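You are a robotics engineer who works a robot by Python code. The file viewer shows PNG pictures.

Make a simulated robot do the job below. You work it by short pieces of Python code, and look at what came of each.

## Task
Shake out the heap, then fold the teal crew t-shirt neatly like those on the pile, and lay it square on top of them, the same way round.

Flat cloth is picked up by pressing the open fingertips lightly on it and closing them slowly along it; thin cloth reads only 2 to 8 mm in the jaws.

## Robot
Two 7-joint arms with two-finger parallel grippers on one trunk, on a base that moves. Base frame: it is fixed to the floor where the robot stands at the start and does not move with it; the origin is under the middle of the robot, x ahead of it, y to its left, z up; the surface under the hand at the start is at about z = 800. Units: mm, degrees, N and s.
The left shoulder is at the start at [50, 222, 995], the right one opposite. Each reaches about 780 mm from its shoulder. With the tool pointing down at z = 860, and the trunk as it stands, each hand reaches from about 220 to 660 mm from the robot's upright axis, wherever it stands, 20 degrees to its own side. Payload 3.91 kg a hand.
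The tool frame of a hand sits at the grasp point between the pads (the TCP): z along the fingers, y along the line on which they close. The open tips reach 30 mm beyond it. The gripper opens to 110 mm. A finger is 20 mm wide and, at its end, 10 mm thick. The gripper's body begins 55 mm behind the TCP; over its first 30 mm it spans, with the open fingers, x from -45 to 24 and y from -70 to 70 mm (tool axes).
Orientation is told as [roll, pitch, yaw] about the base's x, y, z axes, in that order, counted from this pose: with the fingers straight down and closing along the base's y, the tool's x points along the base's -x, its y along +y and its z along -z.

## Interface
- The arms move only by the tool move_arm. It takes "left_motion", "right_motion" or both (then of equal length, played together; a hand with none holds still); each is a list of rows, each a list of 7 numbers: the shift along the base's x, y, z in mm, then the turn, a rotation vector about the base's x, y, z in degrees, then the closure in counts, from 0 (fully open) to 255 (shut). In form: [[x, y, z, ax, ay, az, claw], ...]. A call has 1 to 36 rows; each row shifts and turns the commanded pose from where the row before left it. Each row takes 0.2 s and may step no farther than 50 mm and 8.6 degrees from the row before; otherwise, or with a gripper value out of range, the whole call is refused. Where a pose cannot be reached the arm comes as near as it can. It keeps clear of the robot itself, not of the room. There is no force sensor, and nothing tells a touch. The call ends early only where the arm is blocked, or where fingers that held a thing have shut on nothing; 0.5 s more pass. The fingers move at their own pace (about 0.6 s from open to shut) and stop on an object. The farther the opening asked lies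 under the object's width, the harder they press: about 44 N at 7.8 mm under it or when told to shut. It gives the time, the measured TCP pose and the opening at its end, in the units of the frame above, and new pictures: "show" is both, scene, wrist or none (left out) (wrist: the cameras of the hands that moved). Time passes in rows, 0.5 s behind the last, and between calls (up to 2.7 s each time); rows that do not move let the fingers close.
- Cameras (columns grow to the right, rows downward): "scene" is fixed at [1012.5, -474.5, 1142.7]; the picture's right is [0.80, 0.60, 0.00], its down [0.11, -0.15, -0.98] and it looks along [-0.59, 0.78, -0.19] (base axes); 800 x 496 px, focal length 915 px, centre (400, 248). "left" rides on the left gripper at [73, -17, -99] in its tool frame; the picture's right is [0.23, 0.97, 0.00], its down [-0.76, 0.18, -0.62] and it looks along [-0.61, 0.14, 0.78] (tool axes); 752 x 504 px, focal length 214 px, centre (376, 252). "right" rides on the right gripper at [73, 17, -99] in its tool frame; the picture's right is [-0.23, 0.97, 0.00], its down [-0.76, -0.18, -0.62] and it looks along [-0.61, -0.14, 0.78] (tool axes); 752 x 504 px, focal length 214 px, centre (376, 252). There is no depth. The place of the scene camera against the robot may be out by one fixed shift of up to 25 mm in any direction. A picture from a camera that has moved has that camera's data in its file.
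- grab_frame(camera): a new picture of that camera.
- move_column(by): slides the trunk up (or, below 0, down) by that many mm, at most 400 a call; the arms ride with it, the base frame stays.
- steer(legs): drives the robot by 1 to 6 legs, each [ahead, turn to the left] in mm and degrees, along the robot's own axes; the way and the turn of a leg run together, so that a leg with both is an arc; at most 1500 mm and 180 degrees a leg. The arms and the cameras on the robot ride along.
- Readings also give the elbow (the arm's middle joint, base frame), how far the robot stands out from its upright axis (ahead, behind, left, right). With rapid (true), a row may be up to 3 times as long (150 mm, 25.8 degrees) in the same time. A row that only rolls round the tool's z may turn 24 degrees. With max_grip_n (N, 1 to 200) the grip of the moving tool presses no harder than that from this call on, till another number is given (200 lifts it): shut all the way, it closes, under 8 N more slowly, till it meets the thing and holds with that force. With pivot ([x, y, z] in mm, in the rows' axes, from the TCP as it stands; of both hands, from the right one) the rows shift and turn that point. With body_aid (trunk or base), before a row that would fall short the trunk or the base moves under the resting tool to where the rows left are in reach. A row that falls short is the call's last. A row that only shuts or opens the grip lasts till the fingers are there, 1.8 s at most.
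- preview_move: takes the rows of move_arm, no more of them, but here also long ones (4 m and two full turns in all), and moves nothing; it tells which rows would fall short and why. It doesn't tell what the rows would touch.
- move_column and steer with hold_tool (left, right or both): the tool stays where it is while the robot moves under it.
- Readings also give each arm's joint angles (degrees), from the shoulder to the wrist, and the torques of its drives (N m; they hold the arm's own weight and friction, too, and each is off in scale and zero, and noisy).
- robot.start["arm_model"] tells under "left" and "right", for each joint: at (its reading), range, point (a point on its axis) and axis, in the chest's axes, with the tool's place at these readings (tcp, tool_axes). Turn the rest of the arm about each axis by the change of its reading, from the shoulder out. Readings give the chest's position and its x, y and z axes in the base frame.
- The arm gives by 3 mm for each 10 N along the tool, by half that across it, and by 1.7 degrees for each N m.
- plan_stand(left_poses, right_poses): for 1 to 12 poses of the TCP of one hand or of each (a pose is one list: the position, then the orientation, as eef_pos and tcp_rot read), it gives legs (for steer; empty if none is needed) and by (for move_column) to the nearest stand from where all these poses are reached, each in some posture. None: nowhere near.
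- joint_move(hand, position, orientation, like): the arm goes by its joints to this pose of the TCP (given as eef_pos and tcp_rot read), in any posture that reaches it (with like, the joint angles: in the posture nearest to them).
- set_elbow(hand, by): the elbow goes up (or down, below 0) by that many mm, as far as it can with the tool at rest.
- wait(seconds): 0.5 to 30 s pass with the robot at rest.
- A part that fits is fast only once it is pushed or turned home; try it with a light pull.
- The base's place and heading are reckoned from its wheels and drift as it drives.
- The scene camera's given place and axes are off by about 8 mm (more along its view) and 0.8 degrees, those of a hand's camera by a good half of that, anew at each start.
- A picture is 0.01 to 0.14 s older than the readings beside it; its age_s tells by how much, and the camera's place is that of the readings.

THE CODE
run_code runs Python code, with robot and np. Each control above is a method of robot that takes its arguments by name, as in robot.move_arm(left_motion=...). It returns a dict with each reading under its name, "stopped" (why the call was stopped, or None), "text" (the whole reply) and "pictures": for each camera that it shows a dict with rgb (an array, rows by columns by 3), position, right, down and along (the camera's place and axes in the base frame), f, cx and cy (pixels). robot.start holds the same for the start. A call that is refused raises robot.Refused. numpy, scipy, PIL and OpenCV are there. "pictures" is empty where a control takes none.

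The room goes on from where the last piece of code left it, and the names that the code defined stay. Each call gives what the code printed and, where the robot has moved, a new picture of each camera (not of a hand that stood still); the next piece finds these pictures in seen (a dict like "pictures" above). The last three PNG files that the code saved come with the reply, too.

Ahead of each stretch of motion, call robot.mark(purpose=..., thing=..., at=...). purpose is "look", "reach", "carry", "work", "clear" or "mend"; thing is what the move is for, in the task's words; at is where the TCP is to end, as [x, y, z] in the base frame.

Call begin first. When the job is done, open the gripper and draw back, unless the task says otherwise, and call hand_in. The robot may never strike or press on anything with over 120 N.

Request:
begin()

```text
The code runs in /workdir/runs/start0.
t: 0.0
left_eef_pos: [333.4, 227.0, 1084.0]
left_tcp_rot: [-0.1, 0.0, 0.0]
left_grip_width: 109.8
left_joint angles: [-17.2, 135.8, 52.0, 102.6, 139.1, -100.6, 45.7]
left_joint torques: [6.78, 3.79, 4.11, -4.26, 0.08, 0.01, -0.01]
left_elbow: [128.0, 418.0, 1206.0]
right_eef_pos: [395.5, -79.9, 1062.4]
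right_tcp_rot: [0.0, 0.0, 0.0]
right_grip_width: 109.8
right_joint angles: [137.3, 22.9, -105.0, 86.6, -47.4, 98.0, -119.1]
right_joint torques: [12.21, 0.08, 3.77, -2.59, -0.03, -0.01, 0.01]
right_elbow: [245.0, -320.0, 1198.9]
trunk travel left (down, up): [-237.0, 245.0]
robot x, y, heading: [1.1, -1.2, 0.2]
stands out: [440.0, 290.0, 490.0, 390.0]
chest position: [-0.0, 0.0, 995.3]
chest axes: [[1.0, 0.0, 0.0], [0.0, 1.0, 0.0], [0.0, 0.0, 1.0]]
at 0 s; pictures: scene, right, left
```

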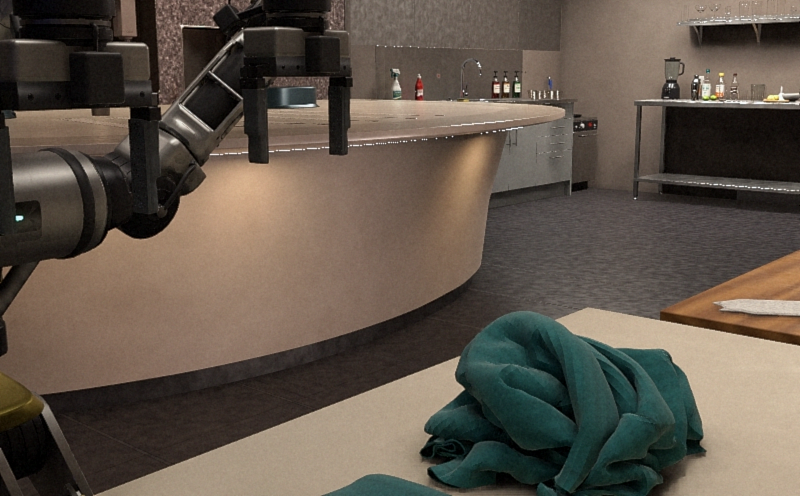

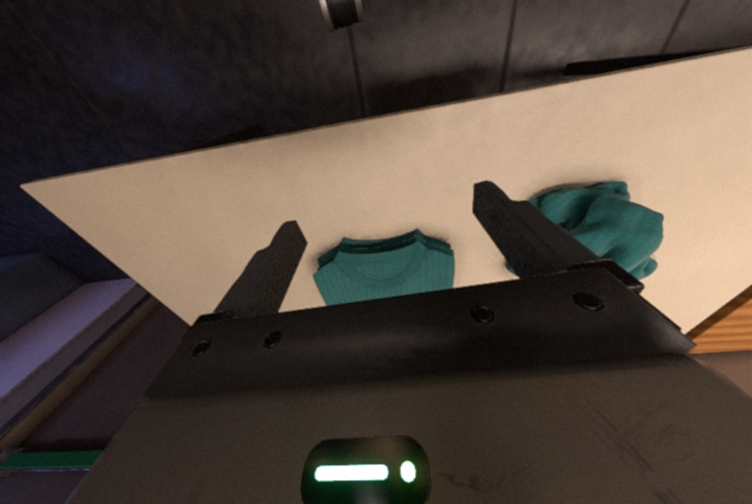

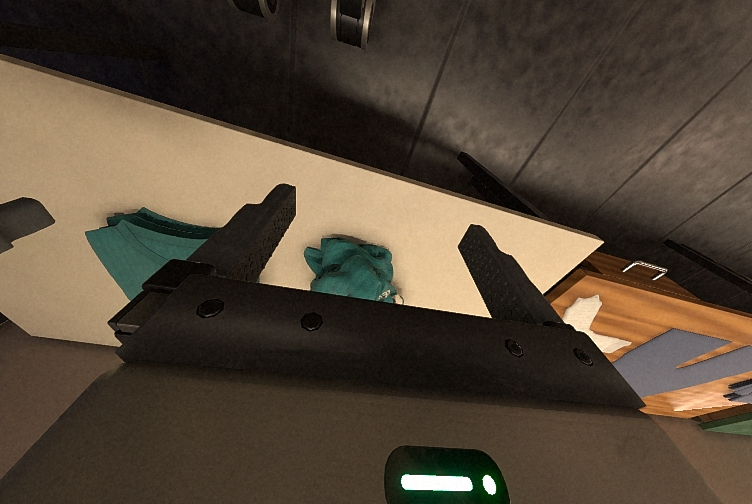

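```python
import numpy as np, cv2, json
from PIL import Image
s=robot.start
print(s.keys())
for k,p in s['pictures'].items():
    print(k,{a:(np.round(b,3).tolist() if a!='rgb' else b.shape) for a,b in p.items()})
print(s['arm_model'])
def ray(p,u,v):
    d=np.array(p['along'])+np.array(p['right'])*(u-p['cx'])/p['f']+np.array(p['down'])*(v-p['cy'])/p['f']
    return np.array(p['position'],float),d/np.linalg.norm(d)
def onz(p,u,v,z=800):
    o,d=ray(p,u,v); return o+d*(z-o[2])/d[2]
def proj(p,X):
    X=np.asarray(X,float)-np.array(p['position'])
    a=X@np.array(p['along'])
    return np.stack([p['cx']+p['f']*(X@np.array(p['right']))/a,p['cy']+p['f']*(X@np.array(p['down']))/a],-1)
def ortho(p,x0=100,x1=1000,y0=-750,y1=750,z=800,sc=1.0,grid=True):
    # image: up = +x, left=+y
    ys=np.arange(y1,y0,-1/sc); xs=np.arange(x1,x0,-1/sc)
    Y,X=np.meshgrid(ys,xs)
    P=np.stack([X,Y,np.full_like(X,z)],-1)
    uv=proj(p,P).astype(np.float32)
    a=(P-np.array(p['position']))@np.array(p['along'])
    uv[a<=1]=-100
    im=cv2.remap(np.ascontiguousarray(p['rgb']),uv[...,0],uv[...,1],cv2.INTER_CUBIC)
    if grid:
        ov=im.copy()
        for x in range(int(np.ceil(x0/100)*100),int(x1)+1,100):
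            r=int((x1-x)*sc); cv2.line(ov,(0,r),(im.shape[1],r),(255,255,0),1); cv2.putText(im,str(x),(2,r-2),0,0.45,(255,60,60),1);cv2.putText(ov,str(x),(2,r-2),0,0.45,(255,60,60),1)
        for y in range(int(np.ceil(y0/100)*100),int(y1)+1,100):
            c=int((y1-y)*sc); cv2.line(ov,(c,0),(c,im.shape[0]),(255,255,0),1); cv2.putText(im,str(y),(c+2,12),0,0.45,(255,60,60),1);cv2.putText(ov,str(y),(c+2,12),0,0.45,(255,60,60),1)
        im=cv2.addWeighted(im,0.75,ov,0.25,0)
    return im
def save(im,n): Image.fromarray(im).save(n)
P0=s['pictures']
save(ortho(P0['right'],sc=0.8,y0=-900,y1=900),'r.png');save(ortho(P0['left'],sc=0.8,y0=-900,y1=900),'l.png');save(ortho(P0['scene'],sc=0.8,y0=-900,y1=900),'s.png')
```

```text
dict_keys(['stopped', 'text', 't', 'left_eef_pos', 'left_tcp_rot', 'left_grip_width', 'left_joint angles', 'left_joint torques', 'left_elbow', 'right_eef_pos', 'right_tcp_rot', 'right_grip_width', 'right_joint angles', 'right_joint torques', 'right_elbow', 'trunk travel left (down, up)', 'robot x, y, heading', 'stands out', 'chest position', 'chest axes', 'pictures', 'arm_model'])
scene {'position': [1012.5, -474.5, 1142.7], 'right': [0.797, 0.604, 0.0], 'down': [0.113, -0.15, -0.982], 'along': [-0.593, 0.783, -0.188], 'f': 915.3, 'cx': 400.0, 'cy': 248.0, 'age_s': 0.098, 'rgb': (496, 800, 3)}
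right {'position': [323.0, -62.1, 1161.2], 'right': [0.227, 0.974, 0.001], 'down': [0.762, -0.178, 0.623], 'along': [0.607, -0.141, -0.782], 'f': 214.5, 'cx': 376.0, 'cy': 252.0, 'age_s': 0.026, 'rgb': (504, 752, 3)}
left {'position': [260.9, 211.1, 1182.1], 'right': [-0.229, 0.974, -0.001], 'down': [0.761, 0.179, 0.623], 'along': [0.607, 0.142, -0.782], 'f': 214.5, 'cx': 376.0, 'cy': 252.0, 'age_s': 0.04, 'rgb': (504, 752, 3)}
{'left': {'at': [-17.24, 135.78, 51.97, 102.58, 139.13, -100.62, 45.68], 'range': [[-66.0, 170.0], [-23.0, 147.0], [-147.0, 147.0], [2.0, 144.0], [-164.0, 164.0], [-115.0, 115.0], [-172.0, 172.0]], 'point': [[50.0, 157.8, 0.0], [50.0, 222.2, 0.0], [69.0, 284.5, 61.1], [128.2, 418.5, 210.5], [198.9, 364.9, 242.4], [333.5, 227.2, 278.6], [333.5, 227.2, 223.6]], 'axis': [[0.0, -1.0, 0.0], [0.9551, 0.0, -0.2963], [-0.2124, -0.6974, -0.6845], [0.625, 0.4415, -0.6438], [-0.6869, 0.7028, -0.1849], [-0.7153, -0.6988, 0.001], [0.0002, 0.0012, 1.0]], 'slides': [False, False, False, False, False, False, False], 'tcp': [333.4, 227.0, 88.6], 'tool_axes': [[-1.0, -0.0003, 0.0002], [-0.0003, 1.0, -0.0012], [-0.0002, -0.0012, -1.0]]}, 'right': {'at': [137.25, 22.93, -104.99, 86.63, -47.45, 98.05, -119.06], 'range': [[-66.0, 170.0], [-23.0, 147.0], [-147.0, 147.0], [2.0, 144.0], [-164.0, 164.0], [-115.0, 115.0], [-172.0, 172.0]], 'point': [[50.0, -157.8, 0.0], [50.0, -222.2, 0.0], [105.8, -257.0, 60.4], [245.0, -320.4, 203.3], [301.3, -249.5, 229.6], [395.5, -80.0, 257.1], [395.5, -80.0, 202.1]], 'axis': [[0.0, -1.0, 0.0], [0.7343, 0.0, -0.6788], [0.6252, -0.3895, 0.6763], [-0.641, 0.2382, 0.7297], [0.4813, 0.8653, 0.1403], [-0.8739, 0.4861, 0.0004], [-0.0002, 0.0005, -1.0]], 'slides': [False, False, False, False, False, False, False], 'tcp': [395.5, -79.9, 67.1],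 'tool_axes': [[-1.0, 0.0004, 0.0002], [0.0004, 1.0, 0.0005], [-0.0002, 0.0005, -1.0]]}}
at 0 s; pictures: r.png, l.png, s.png
```

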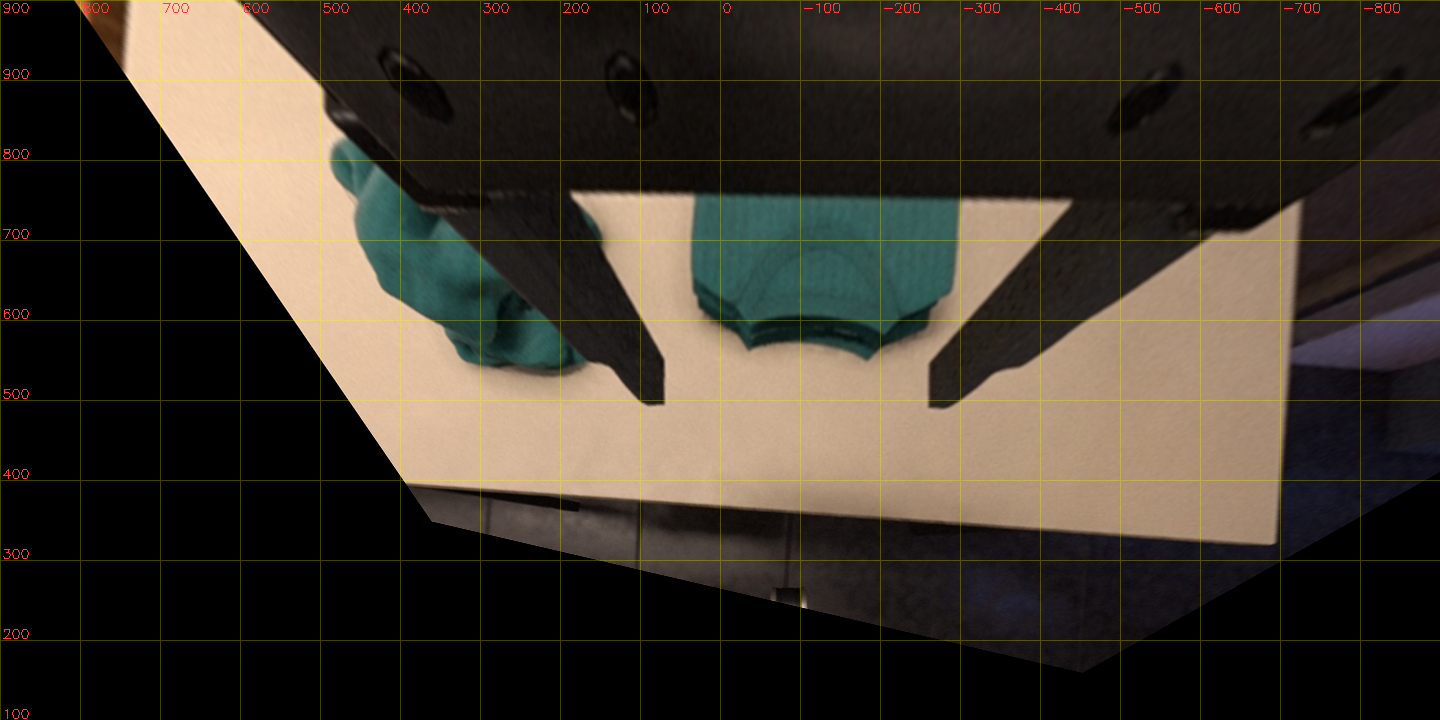

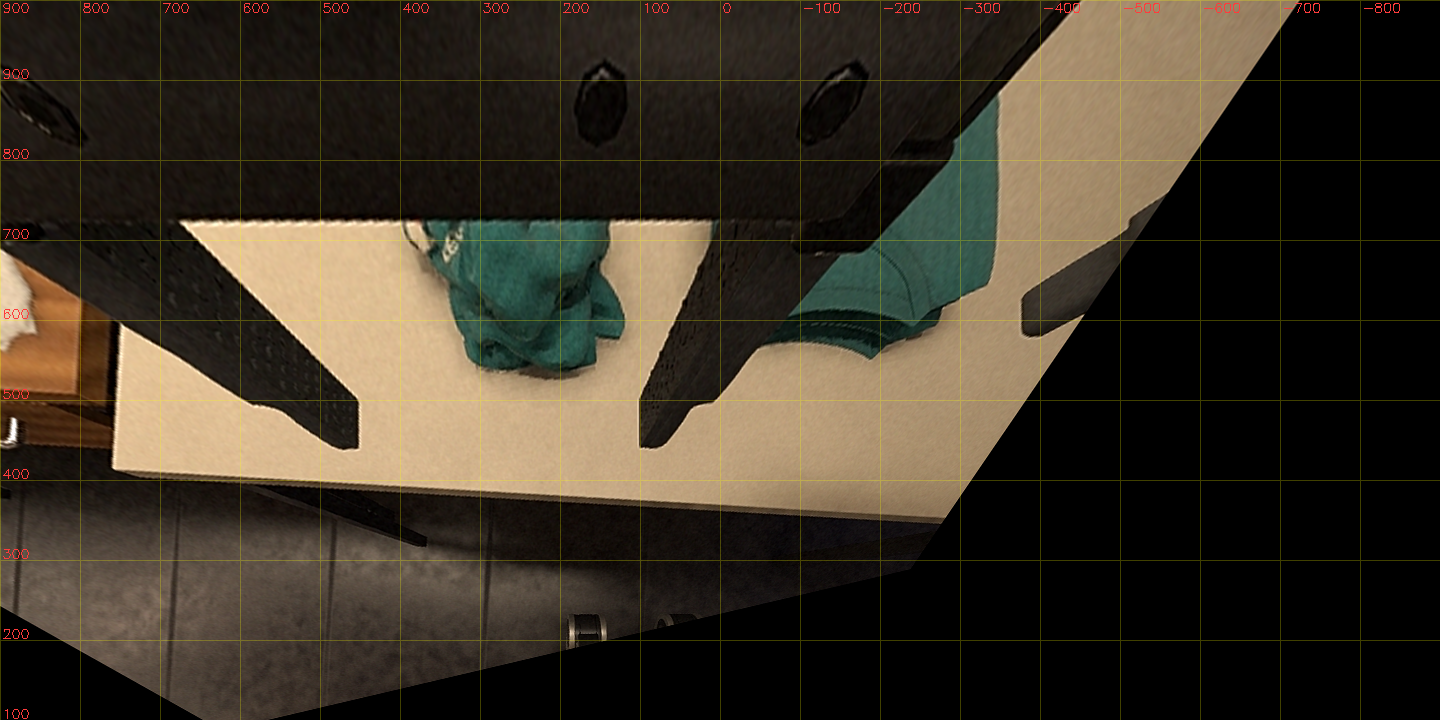

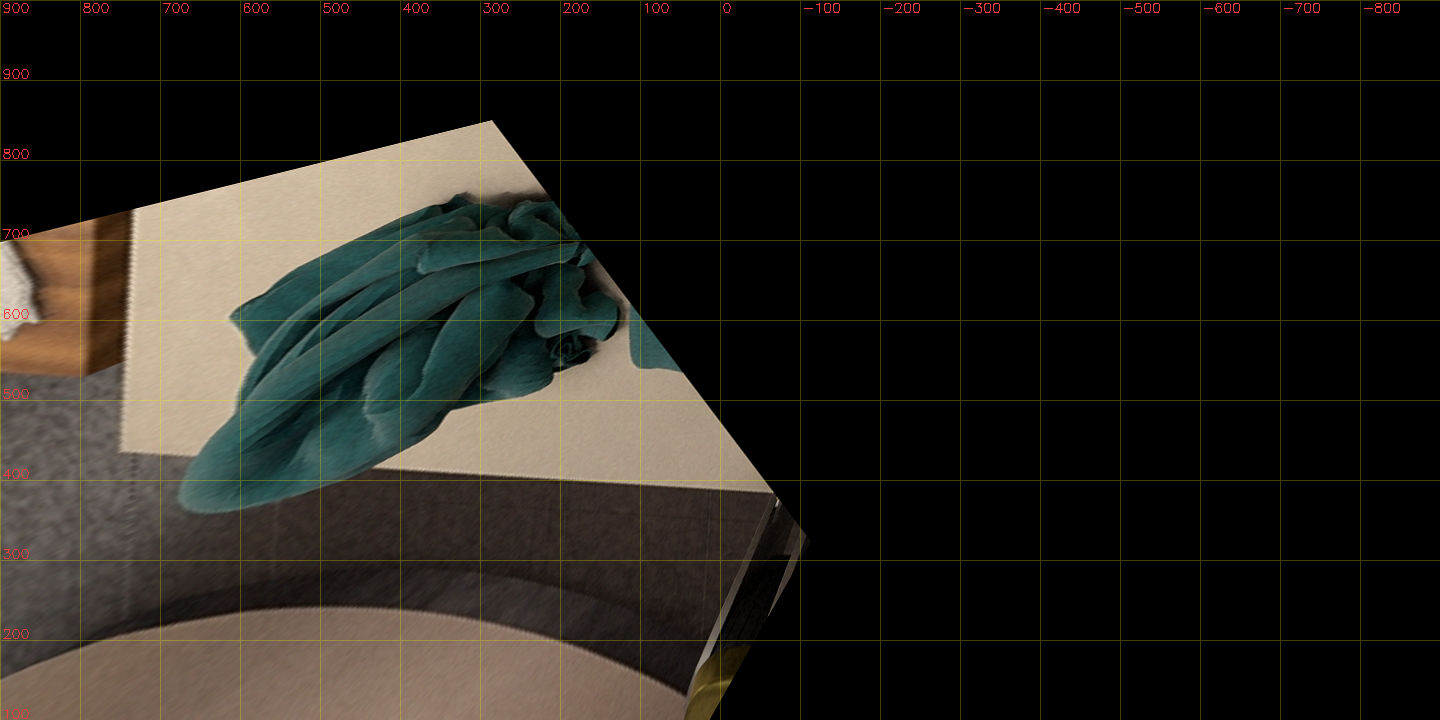

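```python
def crop(p,u0,v0,u1,v1,k=4,gain=1.0,gamma=1.0):
    im=p['rgb'][v0:v1,u0:u1].astype(np.float32)/255
    im=np.clip(im*gain,0,1)**gamma
    im=(im*255).astype(np.uint8)
    im=cv2.resize(im,None,fx=k,fy=k,interpolation=cv2.INTER_CUBIC)
    st=20 if k>=4 else 50
    for u in range((u0//st+1)*st,u1,st):
        c=int((u-u0+0.5)*k); cv2.line(im,(c,0),(c,6),(255,255,0),1); cv2.putText(im,str(u),(c-12,18),0,0.4,(255,255,0),1)
    for v in range((v0//st+1)*st,v1,st):
        c=int((v-v0+0.5)*k); cv2.line(im,(0,c),(6,c),(255,255,0),1); cv2.putText(im,str(v),(8,c+4),0,0.4,(255,255,0),1)
    return im
save(crop(P0['right'],290,160,690,320,4,1.3,0.8),'a.png')
save(crop(P0['left'],60,180,430,330,4,1.3,0.8),'b.png')
save(crop(P0['scene'],400,290,730,496,4,1.6,0.8),'c.png')
```

```text
at 0 s; pictures: a.png, b.png, c.png
```

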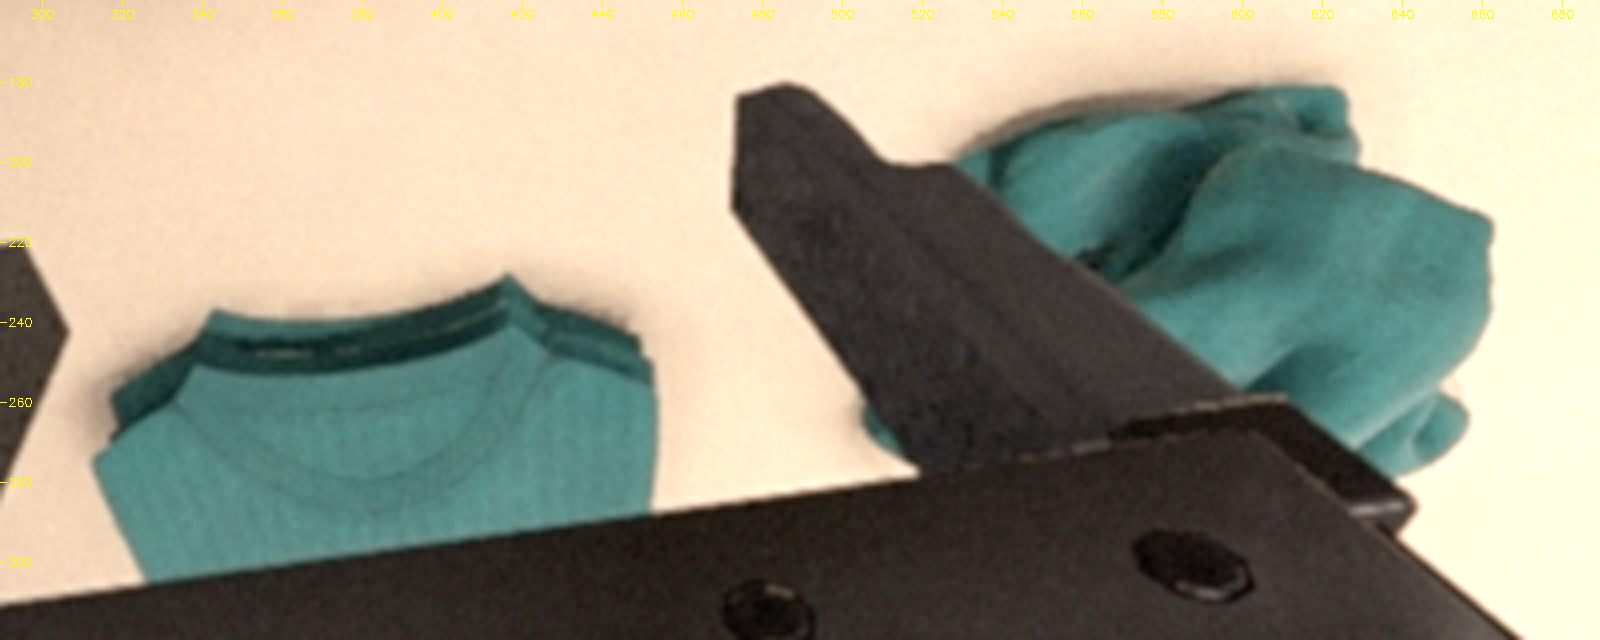

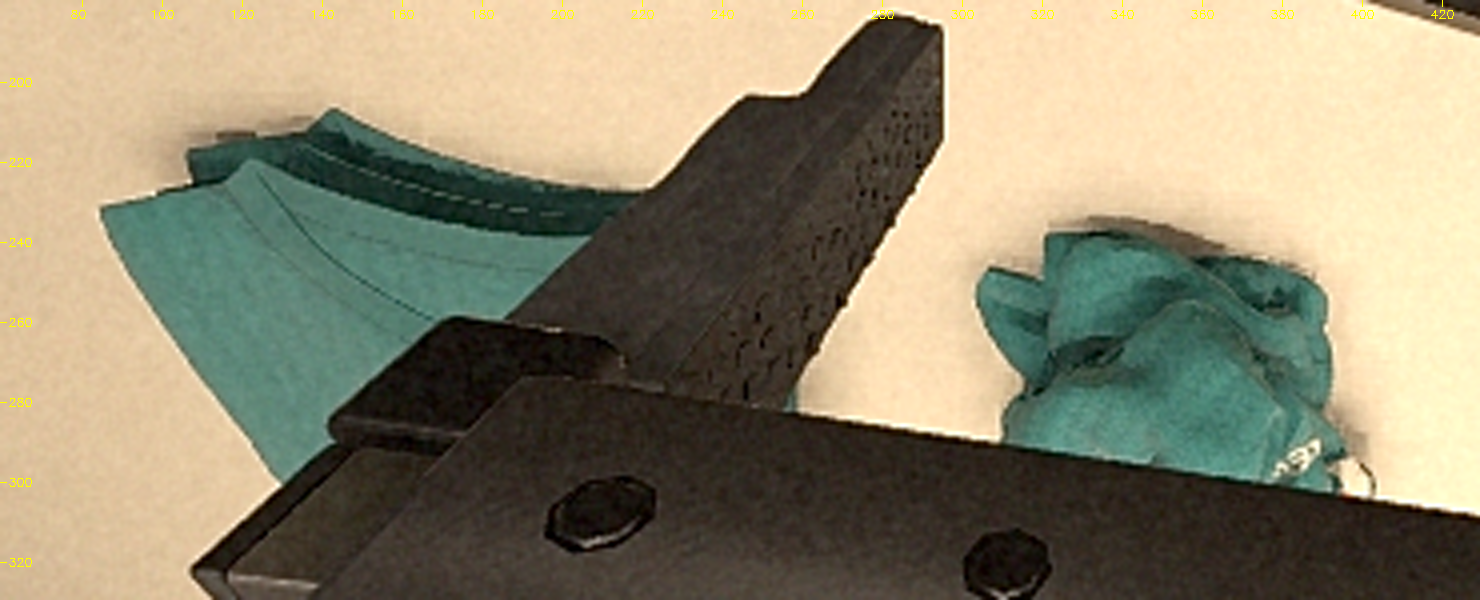

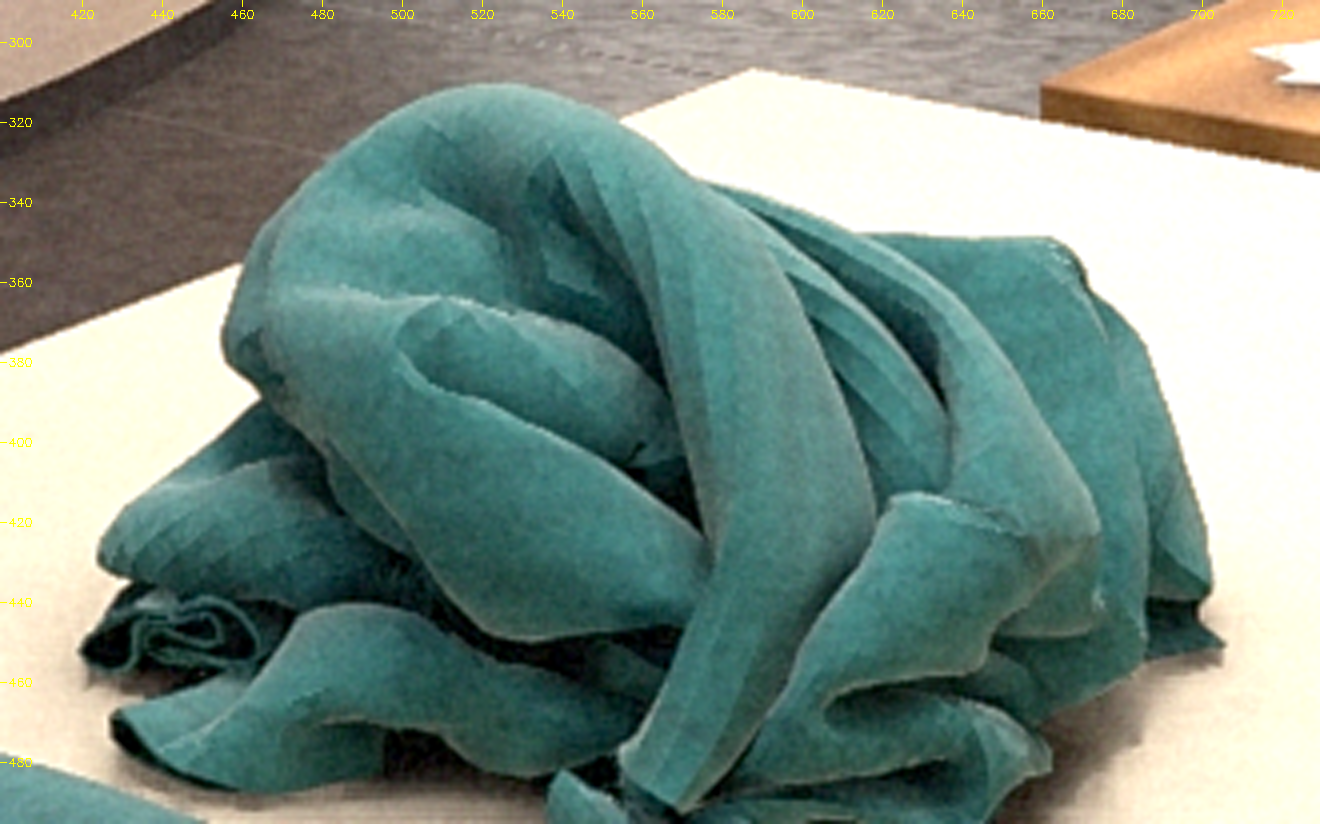

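```python
def tri(*obs):
    A=np.zeros((3,3));b=np.zeros(3);R=[]
    for p,u,v in obs:
        o,d=ray(p,u,v);M=np.eye(3)-np.outer(d,d);A+=M;b+=M@o;R.append((M,o))
    X=np.linalg.solve(A,b)
    return np.round(X,1),np.round([np.linalg.norm(M@(X-o)) for M,o in R],1)
R_,L_,S_=P0['right'],P0['left'],P0['scene']
print(tri((R_,338,251),(L_,123,219.5)))
print(tri((R_,312.5,275),(L_,84.5,231.5)))
print(tri((R_,343,237),(L_,143,206.5)))
print('table corner',tri((S_,587.5,307),(L_,605,241)))
print('heap top',tri((S_,522,312),(L_,358,275),(R_,625,212)))
for uv in [(416,240),(452,256),(416,228)]: print(onz(R_,*uv,840))
print([onz(R_,*uv,800).round() for uv in [(20,186),(190,326),(686,333),(752,286)]])
print([onz(L_,*uv,800).round() for uv in [(0,312),(32,336),(118,346),(605,241)]])
```

```text
(array([ 554.1, -189. ,  842.3]), array([1.8, 1.8]))
(array([ 588.1, -253. ,  856.4]), array([0.1, 0.1]))
(array([ 546.7, -181.8,  805.6]), array([0.1, 0.1]))
table corner (array([419.4, 781.6, 788.5]), array([2.7, 2.7]))
heap top (array([566.2, 262. , 892. ]), array([37.5, 21.8, 19.2]))
[561.7491491  -42.05305094 840.        ]
[615.79070833  21.81583014 840.        ]
[535.89948743 -39.11977763 840.        ]
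[array([ 322., -692.,  800.]), array([ 751., -728.,  800.]), array([1133.,  733.,  800.]), array([920., 753., 800.])]
[array([1030., -743.,  800.]), array([1166., -749.,  800.]), array([1175., -504.,  800.]), array([413., 761., 800.])]
at 0 s; pictures: none, as the robot has not moved
```

```python
from scipy.spatial.transform import Rotation as Ro, Slerp
from scipy.interpolate import PchipInterpolator, CubicSpline
R0=np.diag([-1.,1,-1])
def Q(r=0,p=0,y=0): return Ro.from_euler('xyz',[r,p,y],degrees=True)
def toolR(zdir,ydir):
    z=np.array(zdir,float);z/=np.linalg.norm(z);y=np.array(ydir,float);y-=z*(y@z);y/=np.linalg.norm(y);x=np.cross(y,z)
    return Ro.from_matrix(np.stack([x,y,z],1)@R0)
last=robot.start
cmd={}
grip={'left':0,'right':0}
def sync(r=None,hands=('left','right')):
    r=r or last
    for h in hands: cmd[h]=(np.array(r[h+'_eef_pos'],float),Q(*r[h+'_tcp_rot']))
sync()
def status(r=None):
    r=r or last
    print('t',r['t'],'stopped',r['stopped'],'base',r['robot x, y, heading'],'chest',r['chest position'],'out',r['stands out'])
    for h in('left','right'):
        print(' ',h,r[h+'_eef_pos'],r[h+'_tcp_rot'],'w',r[h+'_grip_width'],'cmd',cmd[h][0].round(1),'q',r[h+'_joint angles'],'elb',r[h+'_elbow'])
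def traj(h,keys,smooth=True):
    # keys: list of (n_rows,pos,rot,grip); None keeps the last
    ts=[0];P=[cmd[h][0]];Rs=[cmd[h][1]];G=[grip[h]]
    for n,p,r,g in keys:
        ts.append(ts[-1]+n);P.append(P[-1] if p is None else np.array(p,float));Rs.append(Rs[-1] if r is None else r);G.append(G[-1] if g is None else g)
    t=np.arange(ts[-1]+1)
    if smooth and len(ts)>2: pos=PchipInterpolator(ts,np.array(P))(t)
    else: pos=np.stack([np.interp(t,ts,np.array(P)[:,i]) for i in range(3)],1)
    rot=Slerp(ts,Ro.concatenate(Rs))(t)
    g=np.interp(t,ts,G)
    return pos,rot,g
def rows_of(tr):
    pos,rot,g=tr
    return [[*map(float,(pos[i+1]-pos[i]).round(3)),*map(float,(rot[i+1]*rot[i].inv()).as_rotvec(degrees=True).round(4)),int(round(g[i+1]))] for i in range(len(pos)-1)]
def build(L=None,R=None,smooth=True):
    kw={};trs={}
    for h,k in(('left',L),('right',R)):
        if k is not None:
            trs[h]=k if isinstance(k,tuple) else traj(h,k,smooth); kw[h+'_motion']=rows_of(trs[h])
    n=max(len(v) for v in kw.values())
    for k,v in kw.items():
        while len(v)<n: v.append([0,0,0,0,0,0,v[-1][6]])
    return kw,trs
def prev(L=None,R=None,smooth=True,**k):
    kw,trs=build(L,R,smooth)
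    for a,v in kw.items():
        v=np.array(v);print(a,len(v),'max step',np.linalg.norm(v[:,:3],axis=1).max().round(1),np.linalg.norm(v[:,3:6],axis=1).max().round(1))
    r=robot.preview_move(**kw,**k);print(r['text']);return r
def go(L=None,R=None,smooth=True,show='none',quiet=False,**k):
    global last
    kw,trs=build(L,R,smooth)
    if show!='none': k['show']=show
    r=robot.move_arm(**kw,**k);last=r
    for h,(pos,rot,g) in trs.items():
        cmd[h]=(pos[-1],rot[-1]);grip[h]=int(round(g[-1]))
    if r['stopped']:
        print('STOPPED',r['text']);sync(r,trs.keys())
    if not quiet: status(r)
    return r
def shot(c): 
    r=robot.grab_frame(camera=c);return r['pictures'][c]
L=[(6,(500,260,1110),Q(0,-12,0),0)];R=[(6,(500,-120,1110),Q(0,-18,0),0)]
prev(L,R)
robot.mark(purpose='reach',thing='heap',at=[500,260,1110])
go(L,R)
```

```text
left_motion 6 max step 28.6 2.0
right_motion 6 max step 20.3 3.0
every row is in reach
t 1.7 stopped None base [1.1, -1.2, 0.2] chest [-0.1, 0.1, 995.1] out [530.0, 290.0, 440.0, 380.0]
  left [500.4, 260.2, 1109.3] [0.2, -11.9, -0.1] w 109.8 cmd [ 500.  260. 1110.] q [-37.2, 146.8, 58.3, 66.9, 122.9, -97.4, 26.3] elb [215.0, 371.0, 1194.0]
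  right [500.1, -120.3, 1110.0] [0.1, -17.8, 0.1] w 109.8 cmd [ 500. -120. 1110.] q [137.0, 21.5, -107.4, 70.4, -62.6, 93.8, -134.3] elb [248.0, -313.0, 1199.0]
at 2 s; pictures: scene, right, left
```

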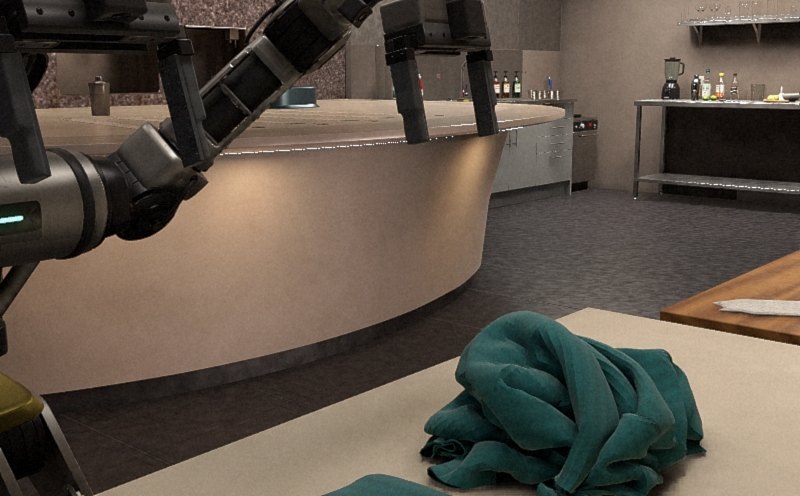

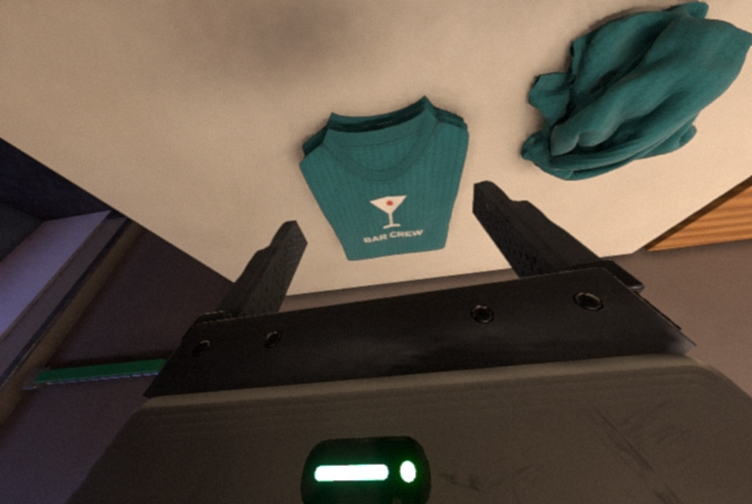

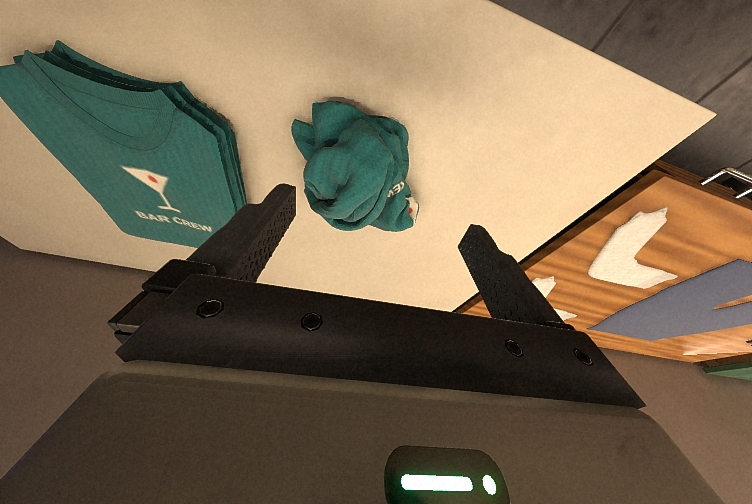

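```python
P1=dict(seen)
R1,L1,S1=P1['right'],P1['left'],P1['scene']
save(crop(R1,280,80,490,280,5,1.3,0.8),'a.png')
save(crop(L1,0,30,440,260,3,1.3,0.8),'b.png')
save(np.hstack([ortho(R1,480,980,-320,80,z=850,sc=1.8),ortho(L1,480,980,-320,80,z=850,sc=1.8)]),'c.png')
```

```text
at 2 s; pictures: a.png, b.png, c.png
```

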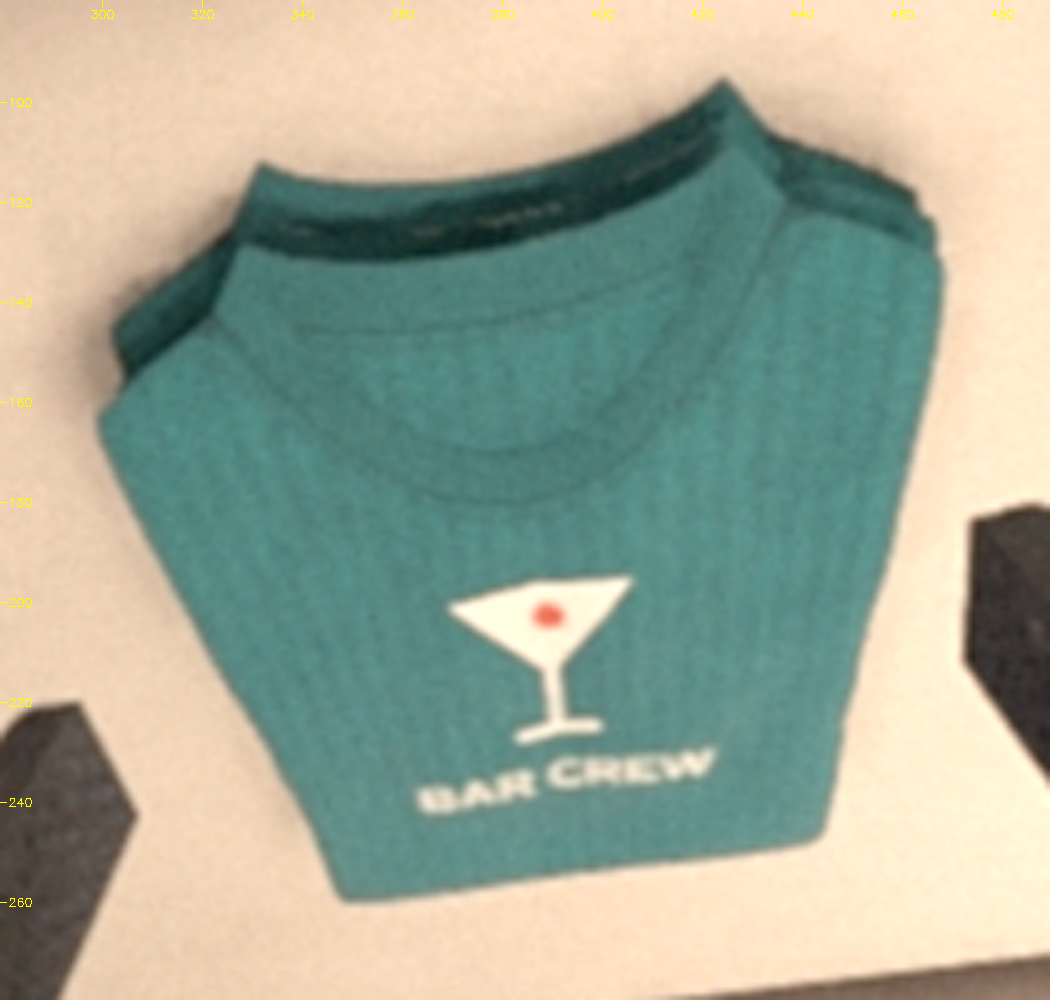

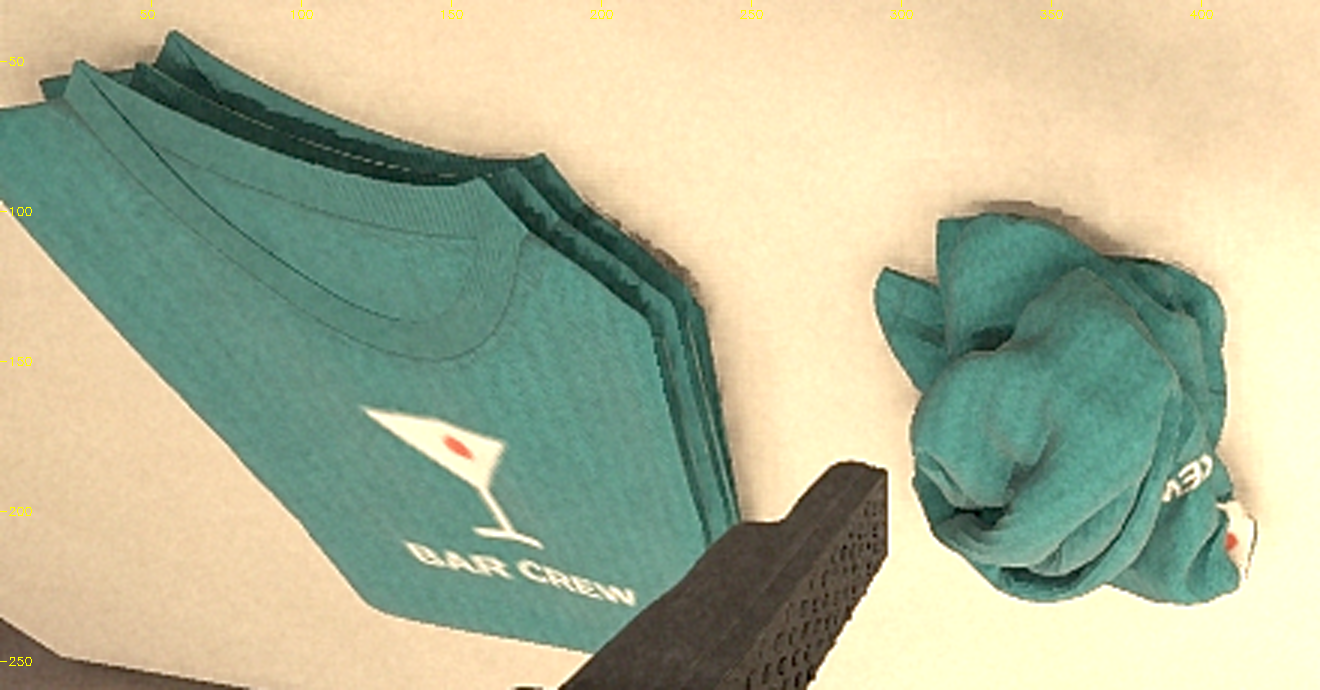

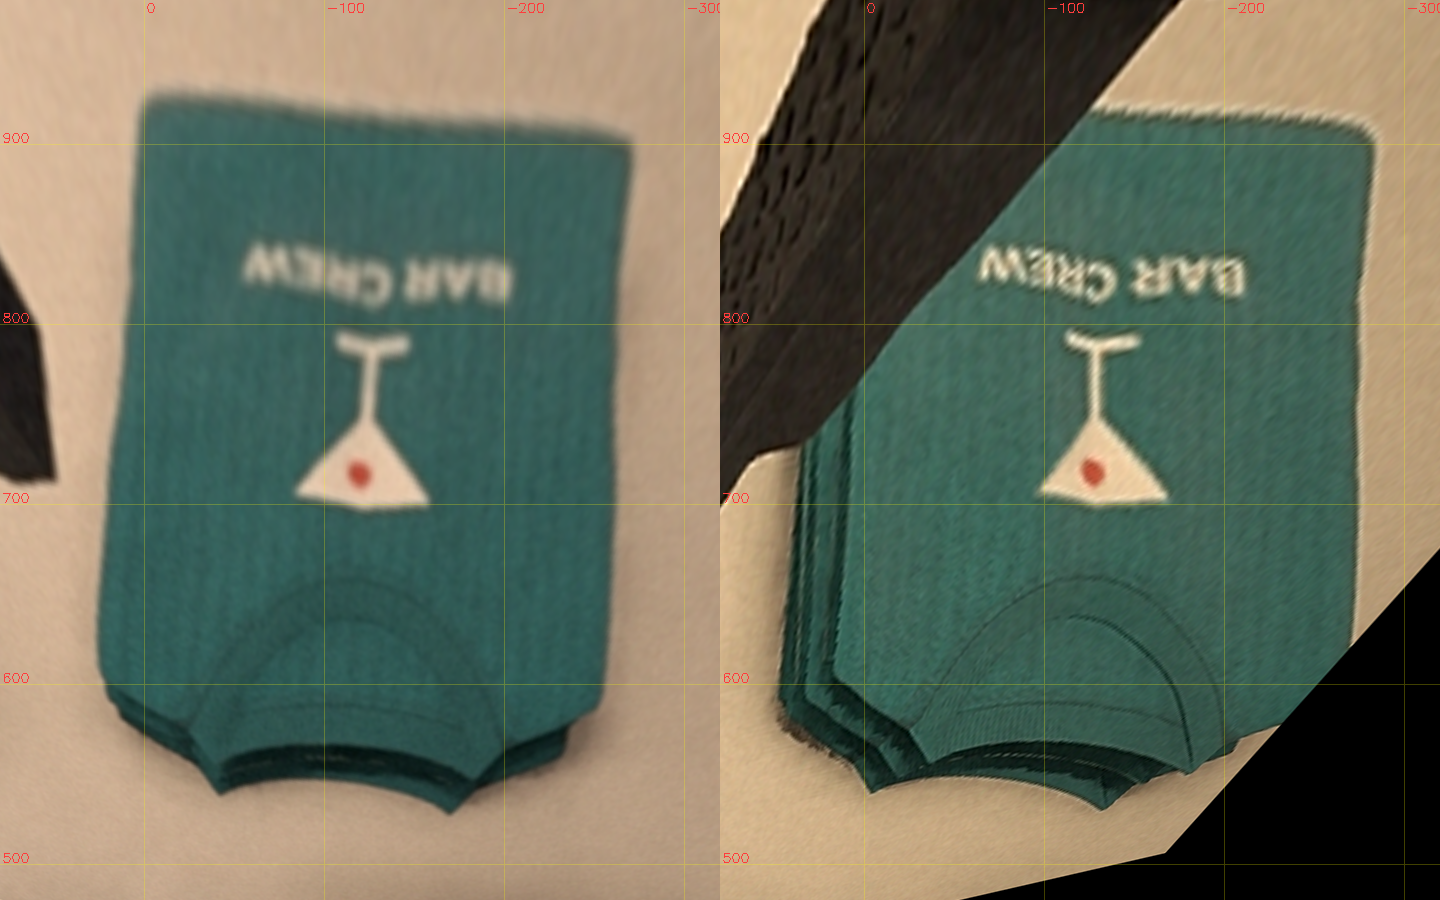

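```python
def avg(c,n=6):
    ps=[shot(c) for _ in range(n)]
    p=dict(ps[-1]);p['rgb']=np.mean([q['rgb'].astype(np.float32) for q in ps],0).round().astype(np.uint8);return p
R1,L1,S1=avg('right'),avg('left'),avg('scene')
print(tri((R1,389,202.5),(L1,152,178)), tri((R1,426,108),(L1,160,89)), tri((R1,327,128),(L1,26,50)), tri((R1,467,130),(L1,216,137)), tri((R1,424,95),(L1,179,81)),tri((R1,332,112),(L1,58,40)))
save(crop(R1,510,0,752,190,5,1.7,0.8),'a.png')
save(crop(L1,280,90,430,240,7,1.7,0.8),'b.png')
save(crop(S1,400,290,730,496,4,2.0,0.8),'c.png')
print(robot.wait.__doc__)
```

```text
(array([ 710.4, -119.6,  855.9]), array([0.1, 0.1])) (array([557.3, -39.1, 846. ]), array([0.6, 0.6])) (array([ 550.3, -185.6,  844.9]), array([2.1, 2.1])) (array([601.7,  21.1, 853.7]), array([2., 2.])) (array([555. , -34.9, 810.6]), array([0.6, 0.6])) (array([ 544.2, -177.4,  808.6]), array([0.8, 0.8]))
None
at 2 s; pictures: a.png, b.png, c.png
```

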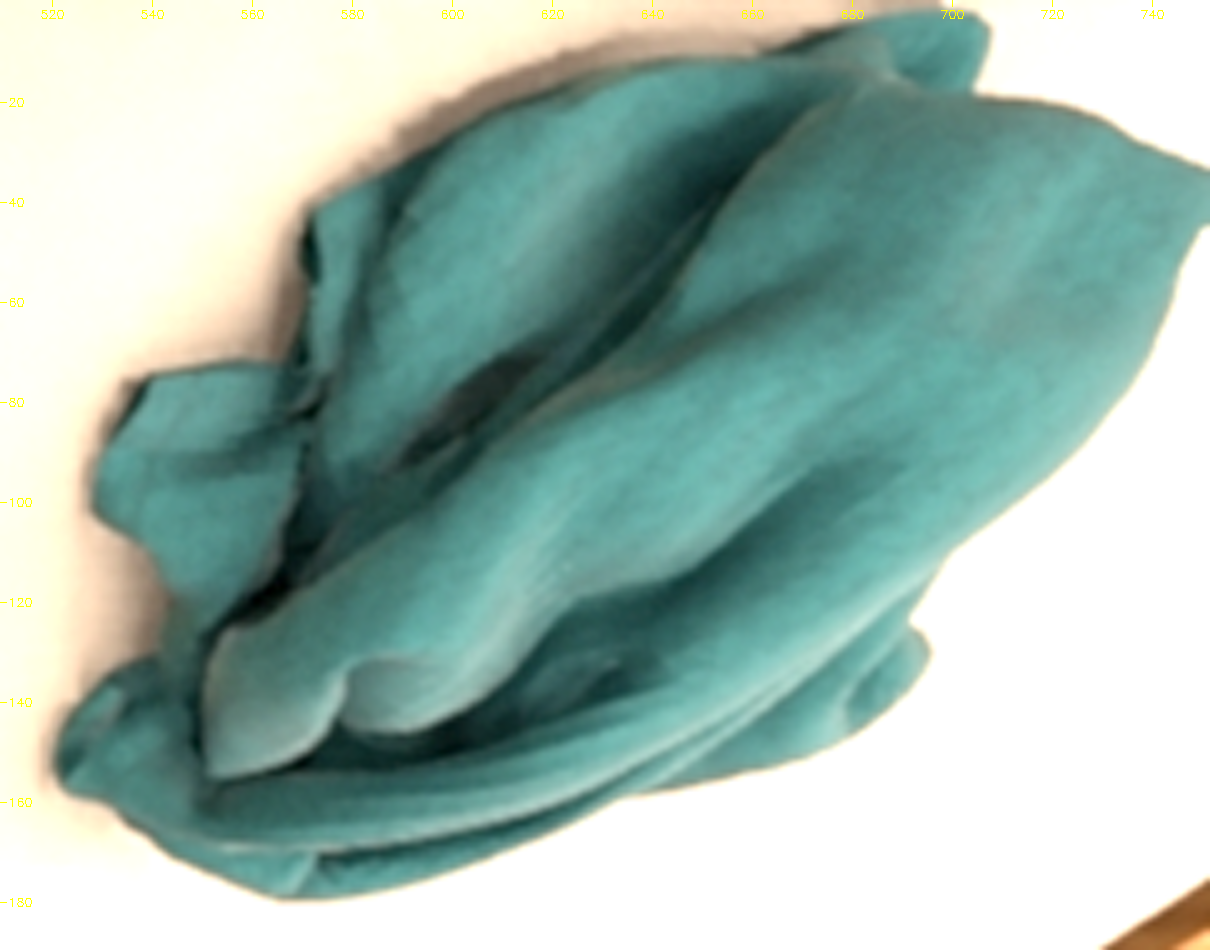

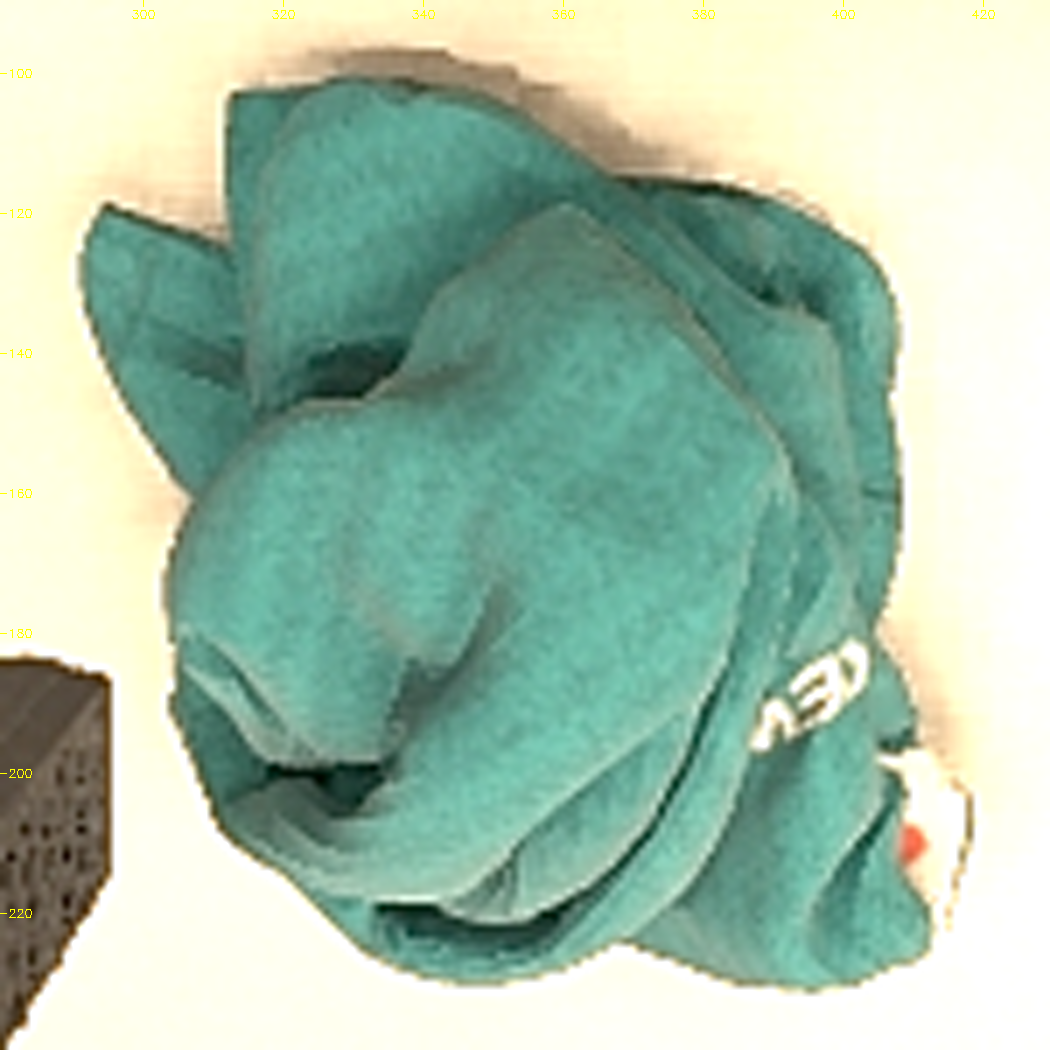

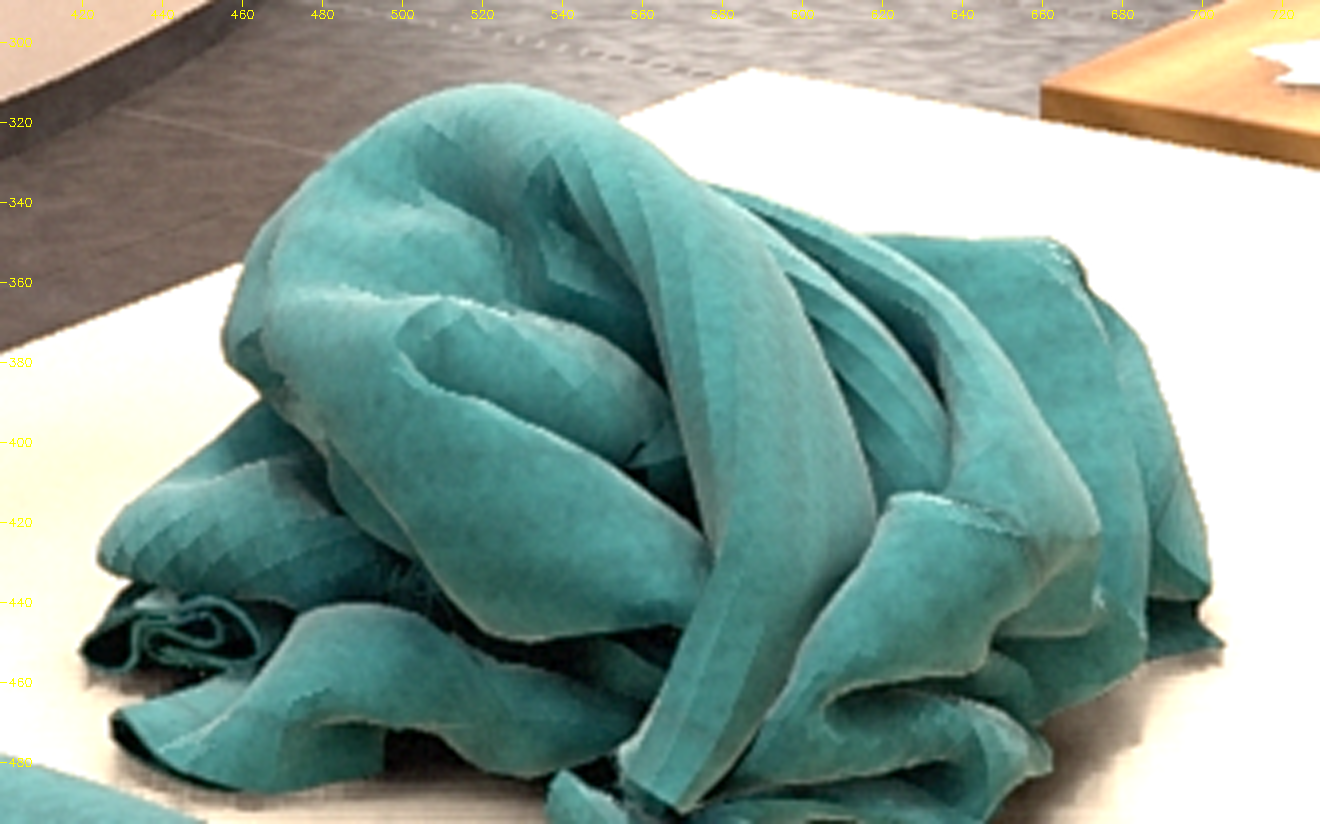

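```python
print('corner',tri((R1,535,76),(L1,294.5,118.5)),tri((R1,535,76),(L1,294.5,118.5),(S1,427,469)))
print('rim',tri((R1,571,42),(L1,312,103)))
print('seam',tri((R1,545,93),(L1,300,135)), tri((R1,529,101),(L1,292,131)))
print('wheels',[onz(L_,*uv,50).round() for uv in [(352,25),(352,47),(255,12)]],onz(R_,343,25,50).round())
print('foot',[onz(L_,*uv,20).round() for uv in [(460,155),(545,218),(665,243),(752,280)]],[onz(R_,*uv,20).round() for uv in [(567,68),(752,45)]])
save(crop(L_,200,0,752,300,3,2.2,0.7),'a.png')
save(crop(R_,200,0,752,130,3,2.5,0.6),'b.png')
save(crop(S1,0,130,260,496,3,2.0,0.7),'c.png')
```

```text
corner (array([569. , 127.2, 808. ]), array([1.5, 1.5])) (array([574.3, 130.6, 802.9]), array([1.3, 6.8, 7.5]))
rim (array([537.6, 156.8, 814.4]), array([1.1, 1.1]))
seam (array([586.2, 139.6, 825.5]), array([2.8, 2.8])) (array([591.4, 123.6, 817.6]), array([7.1, 7.1]))
wheels [array([125.,  88.,  50.]), array([183.,  98.,  50.]), array([ 172., -254.,   50.])] [ 143. -141.   50.]
foot [array([450., 694.,  20.]), array([ 665., 1372.,   20.]), array([ 644., 2288.,   20.]), array([ 767., 3310.,   20.])] [array([458., 700.,  20.]), array([ 546., 1374.,   20.])]
at 2 s; pictures: a.png, b.png, c.png
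```

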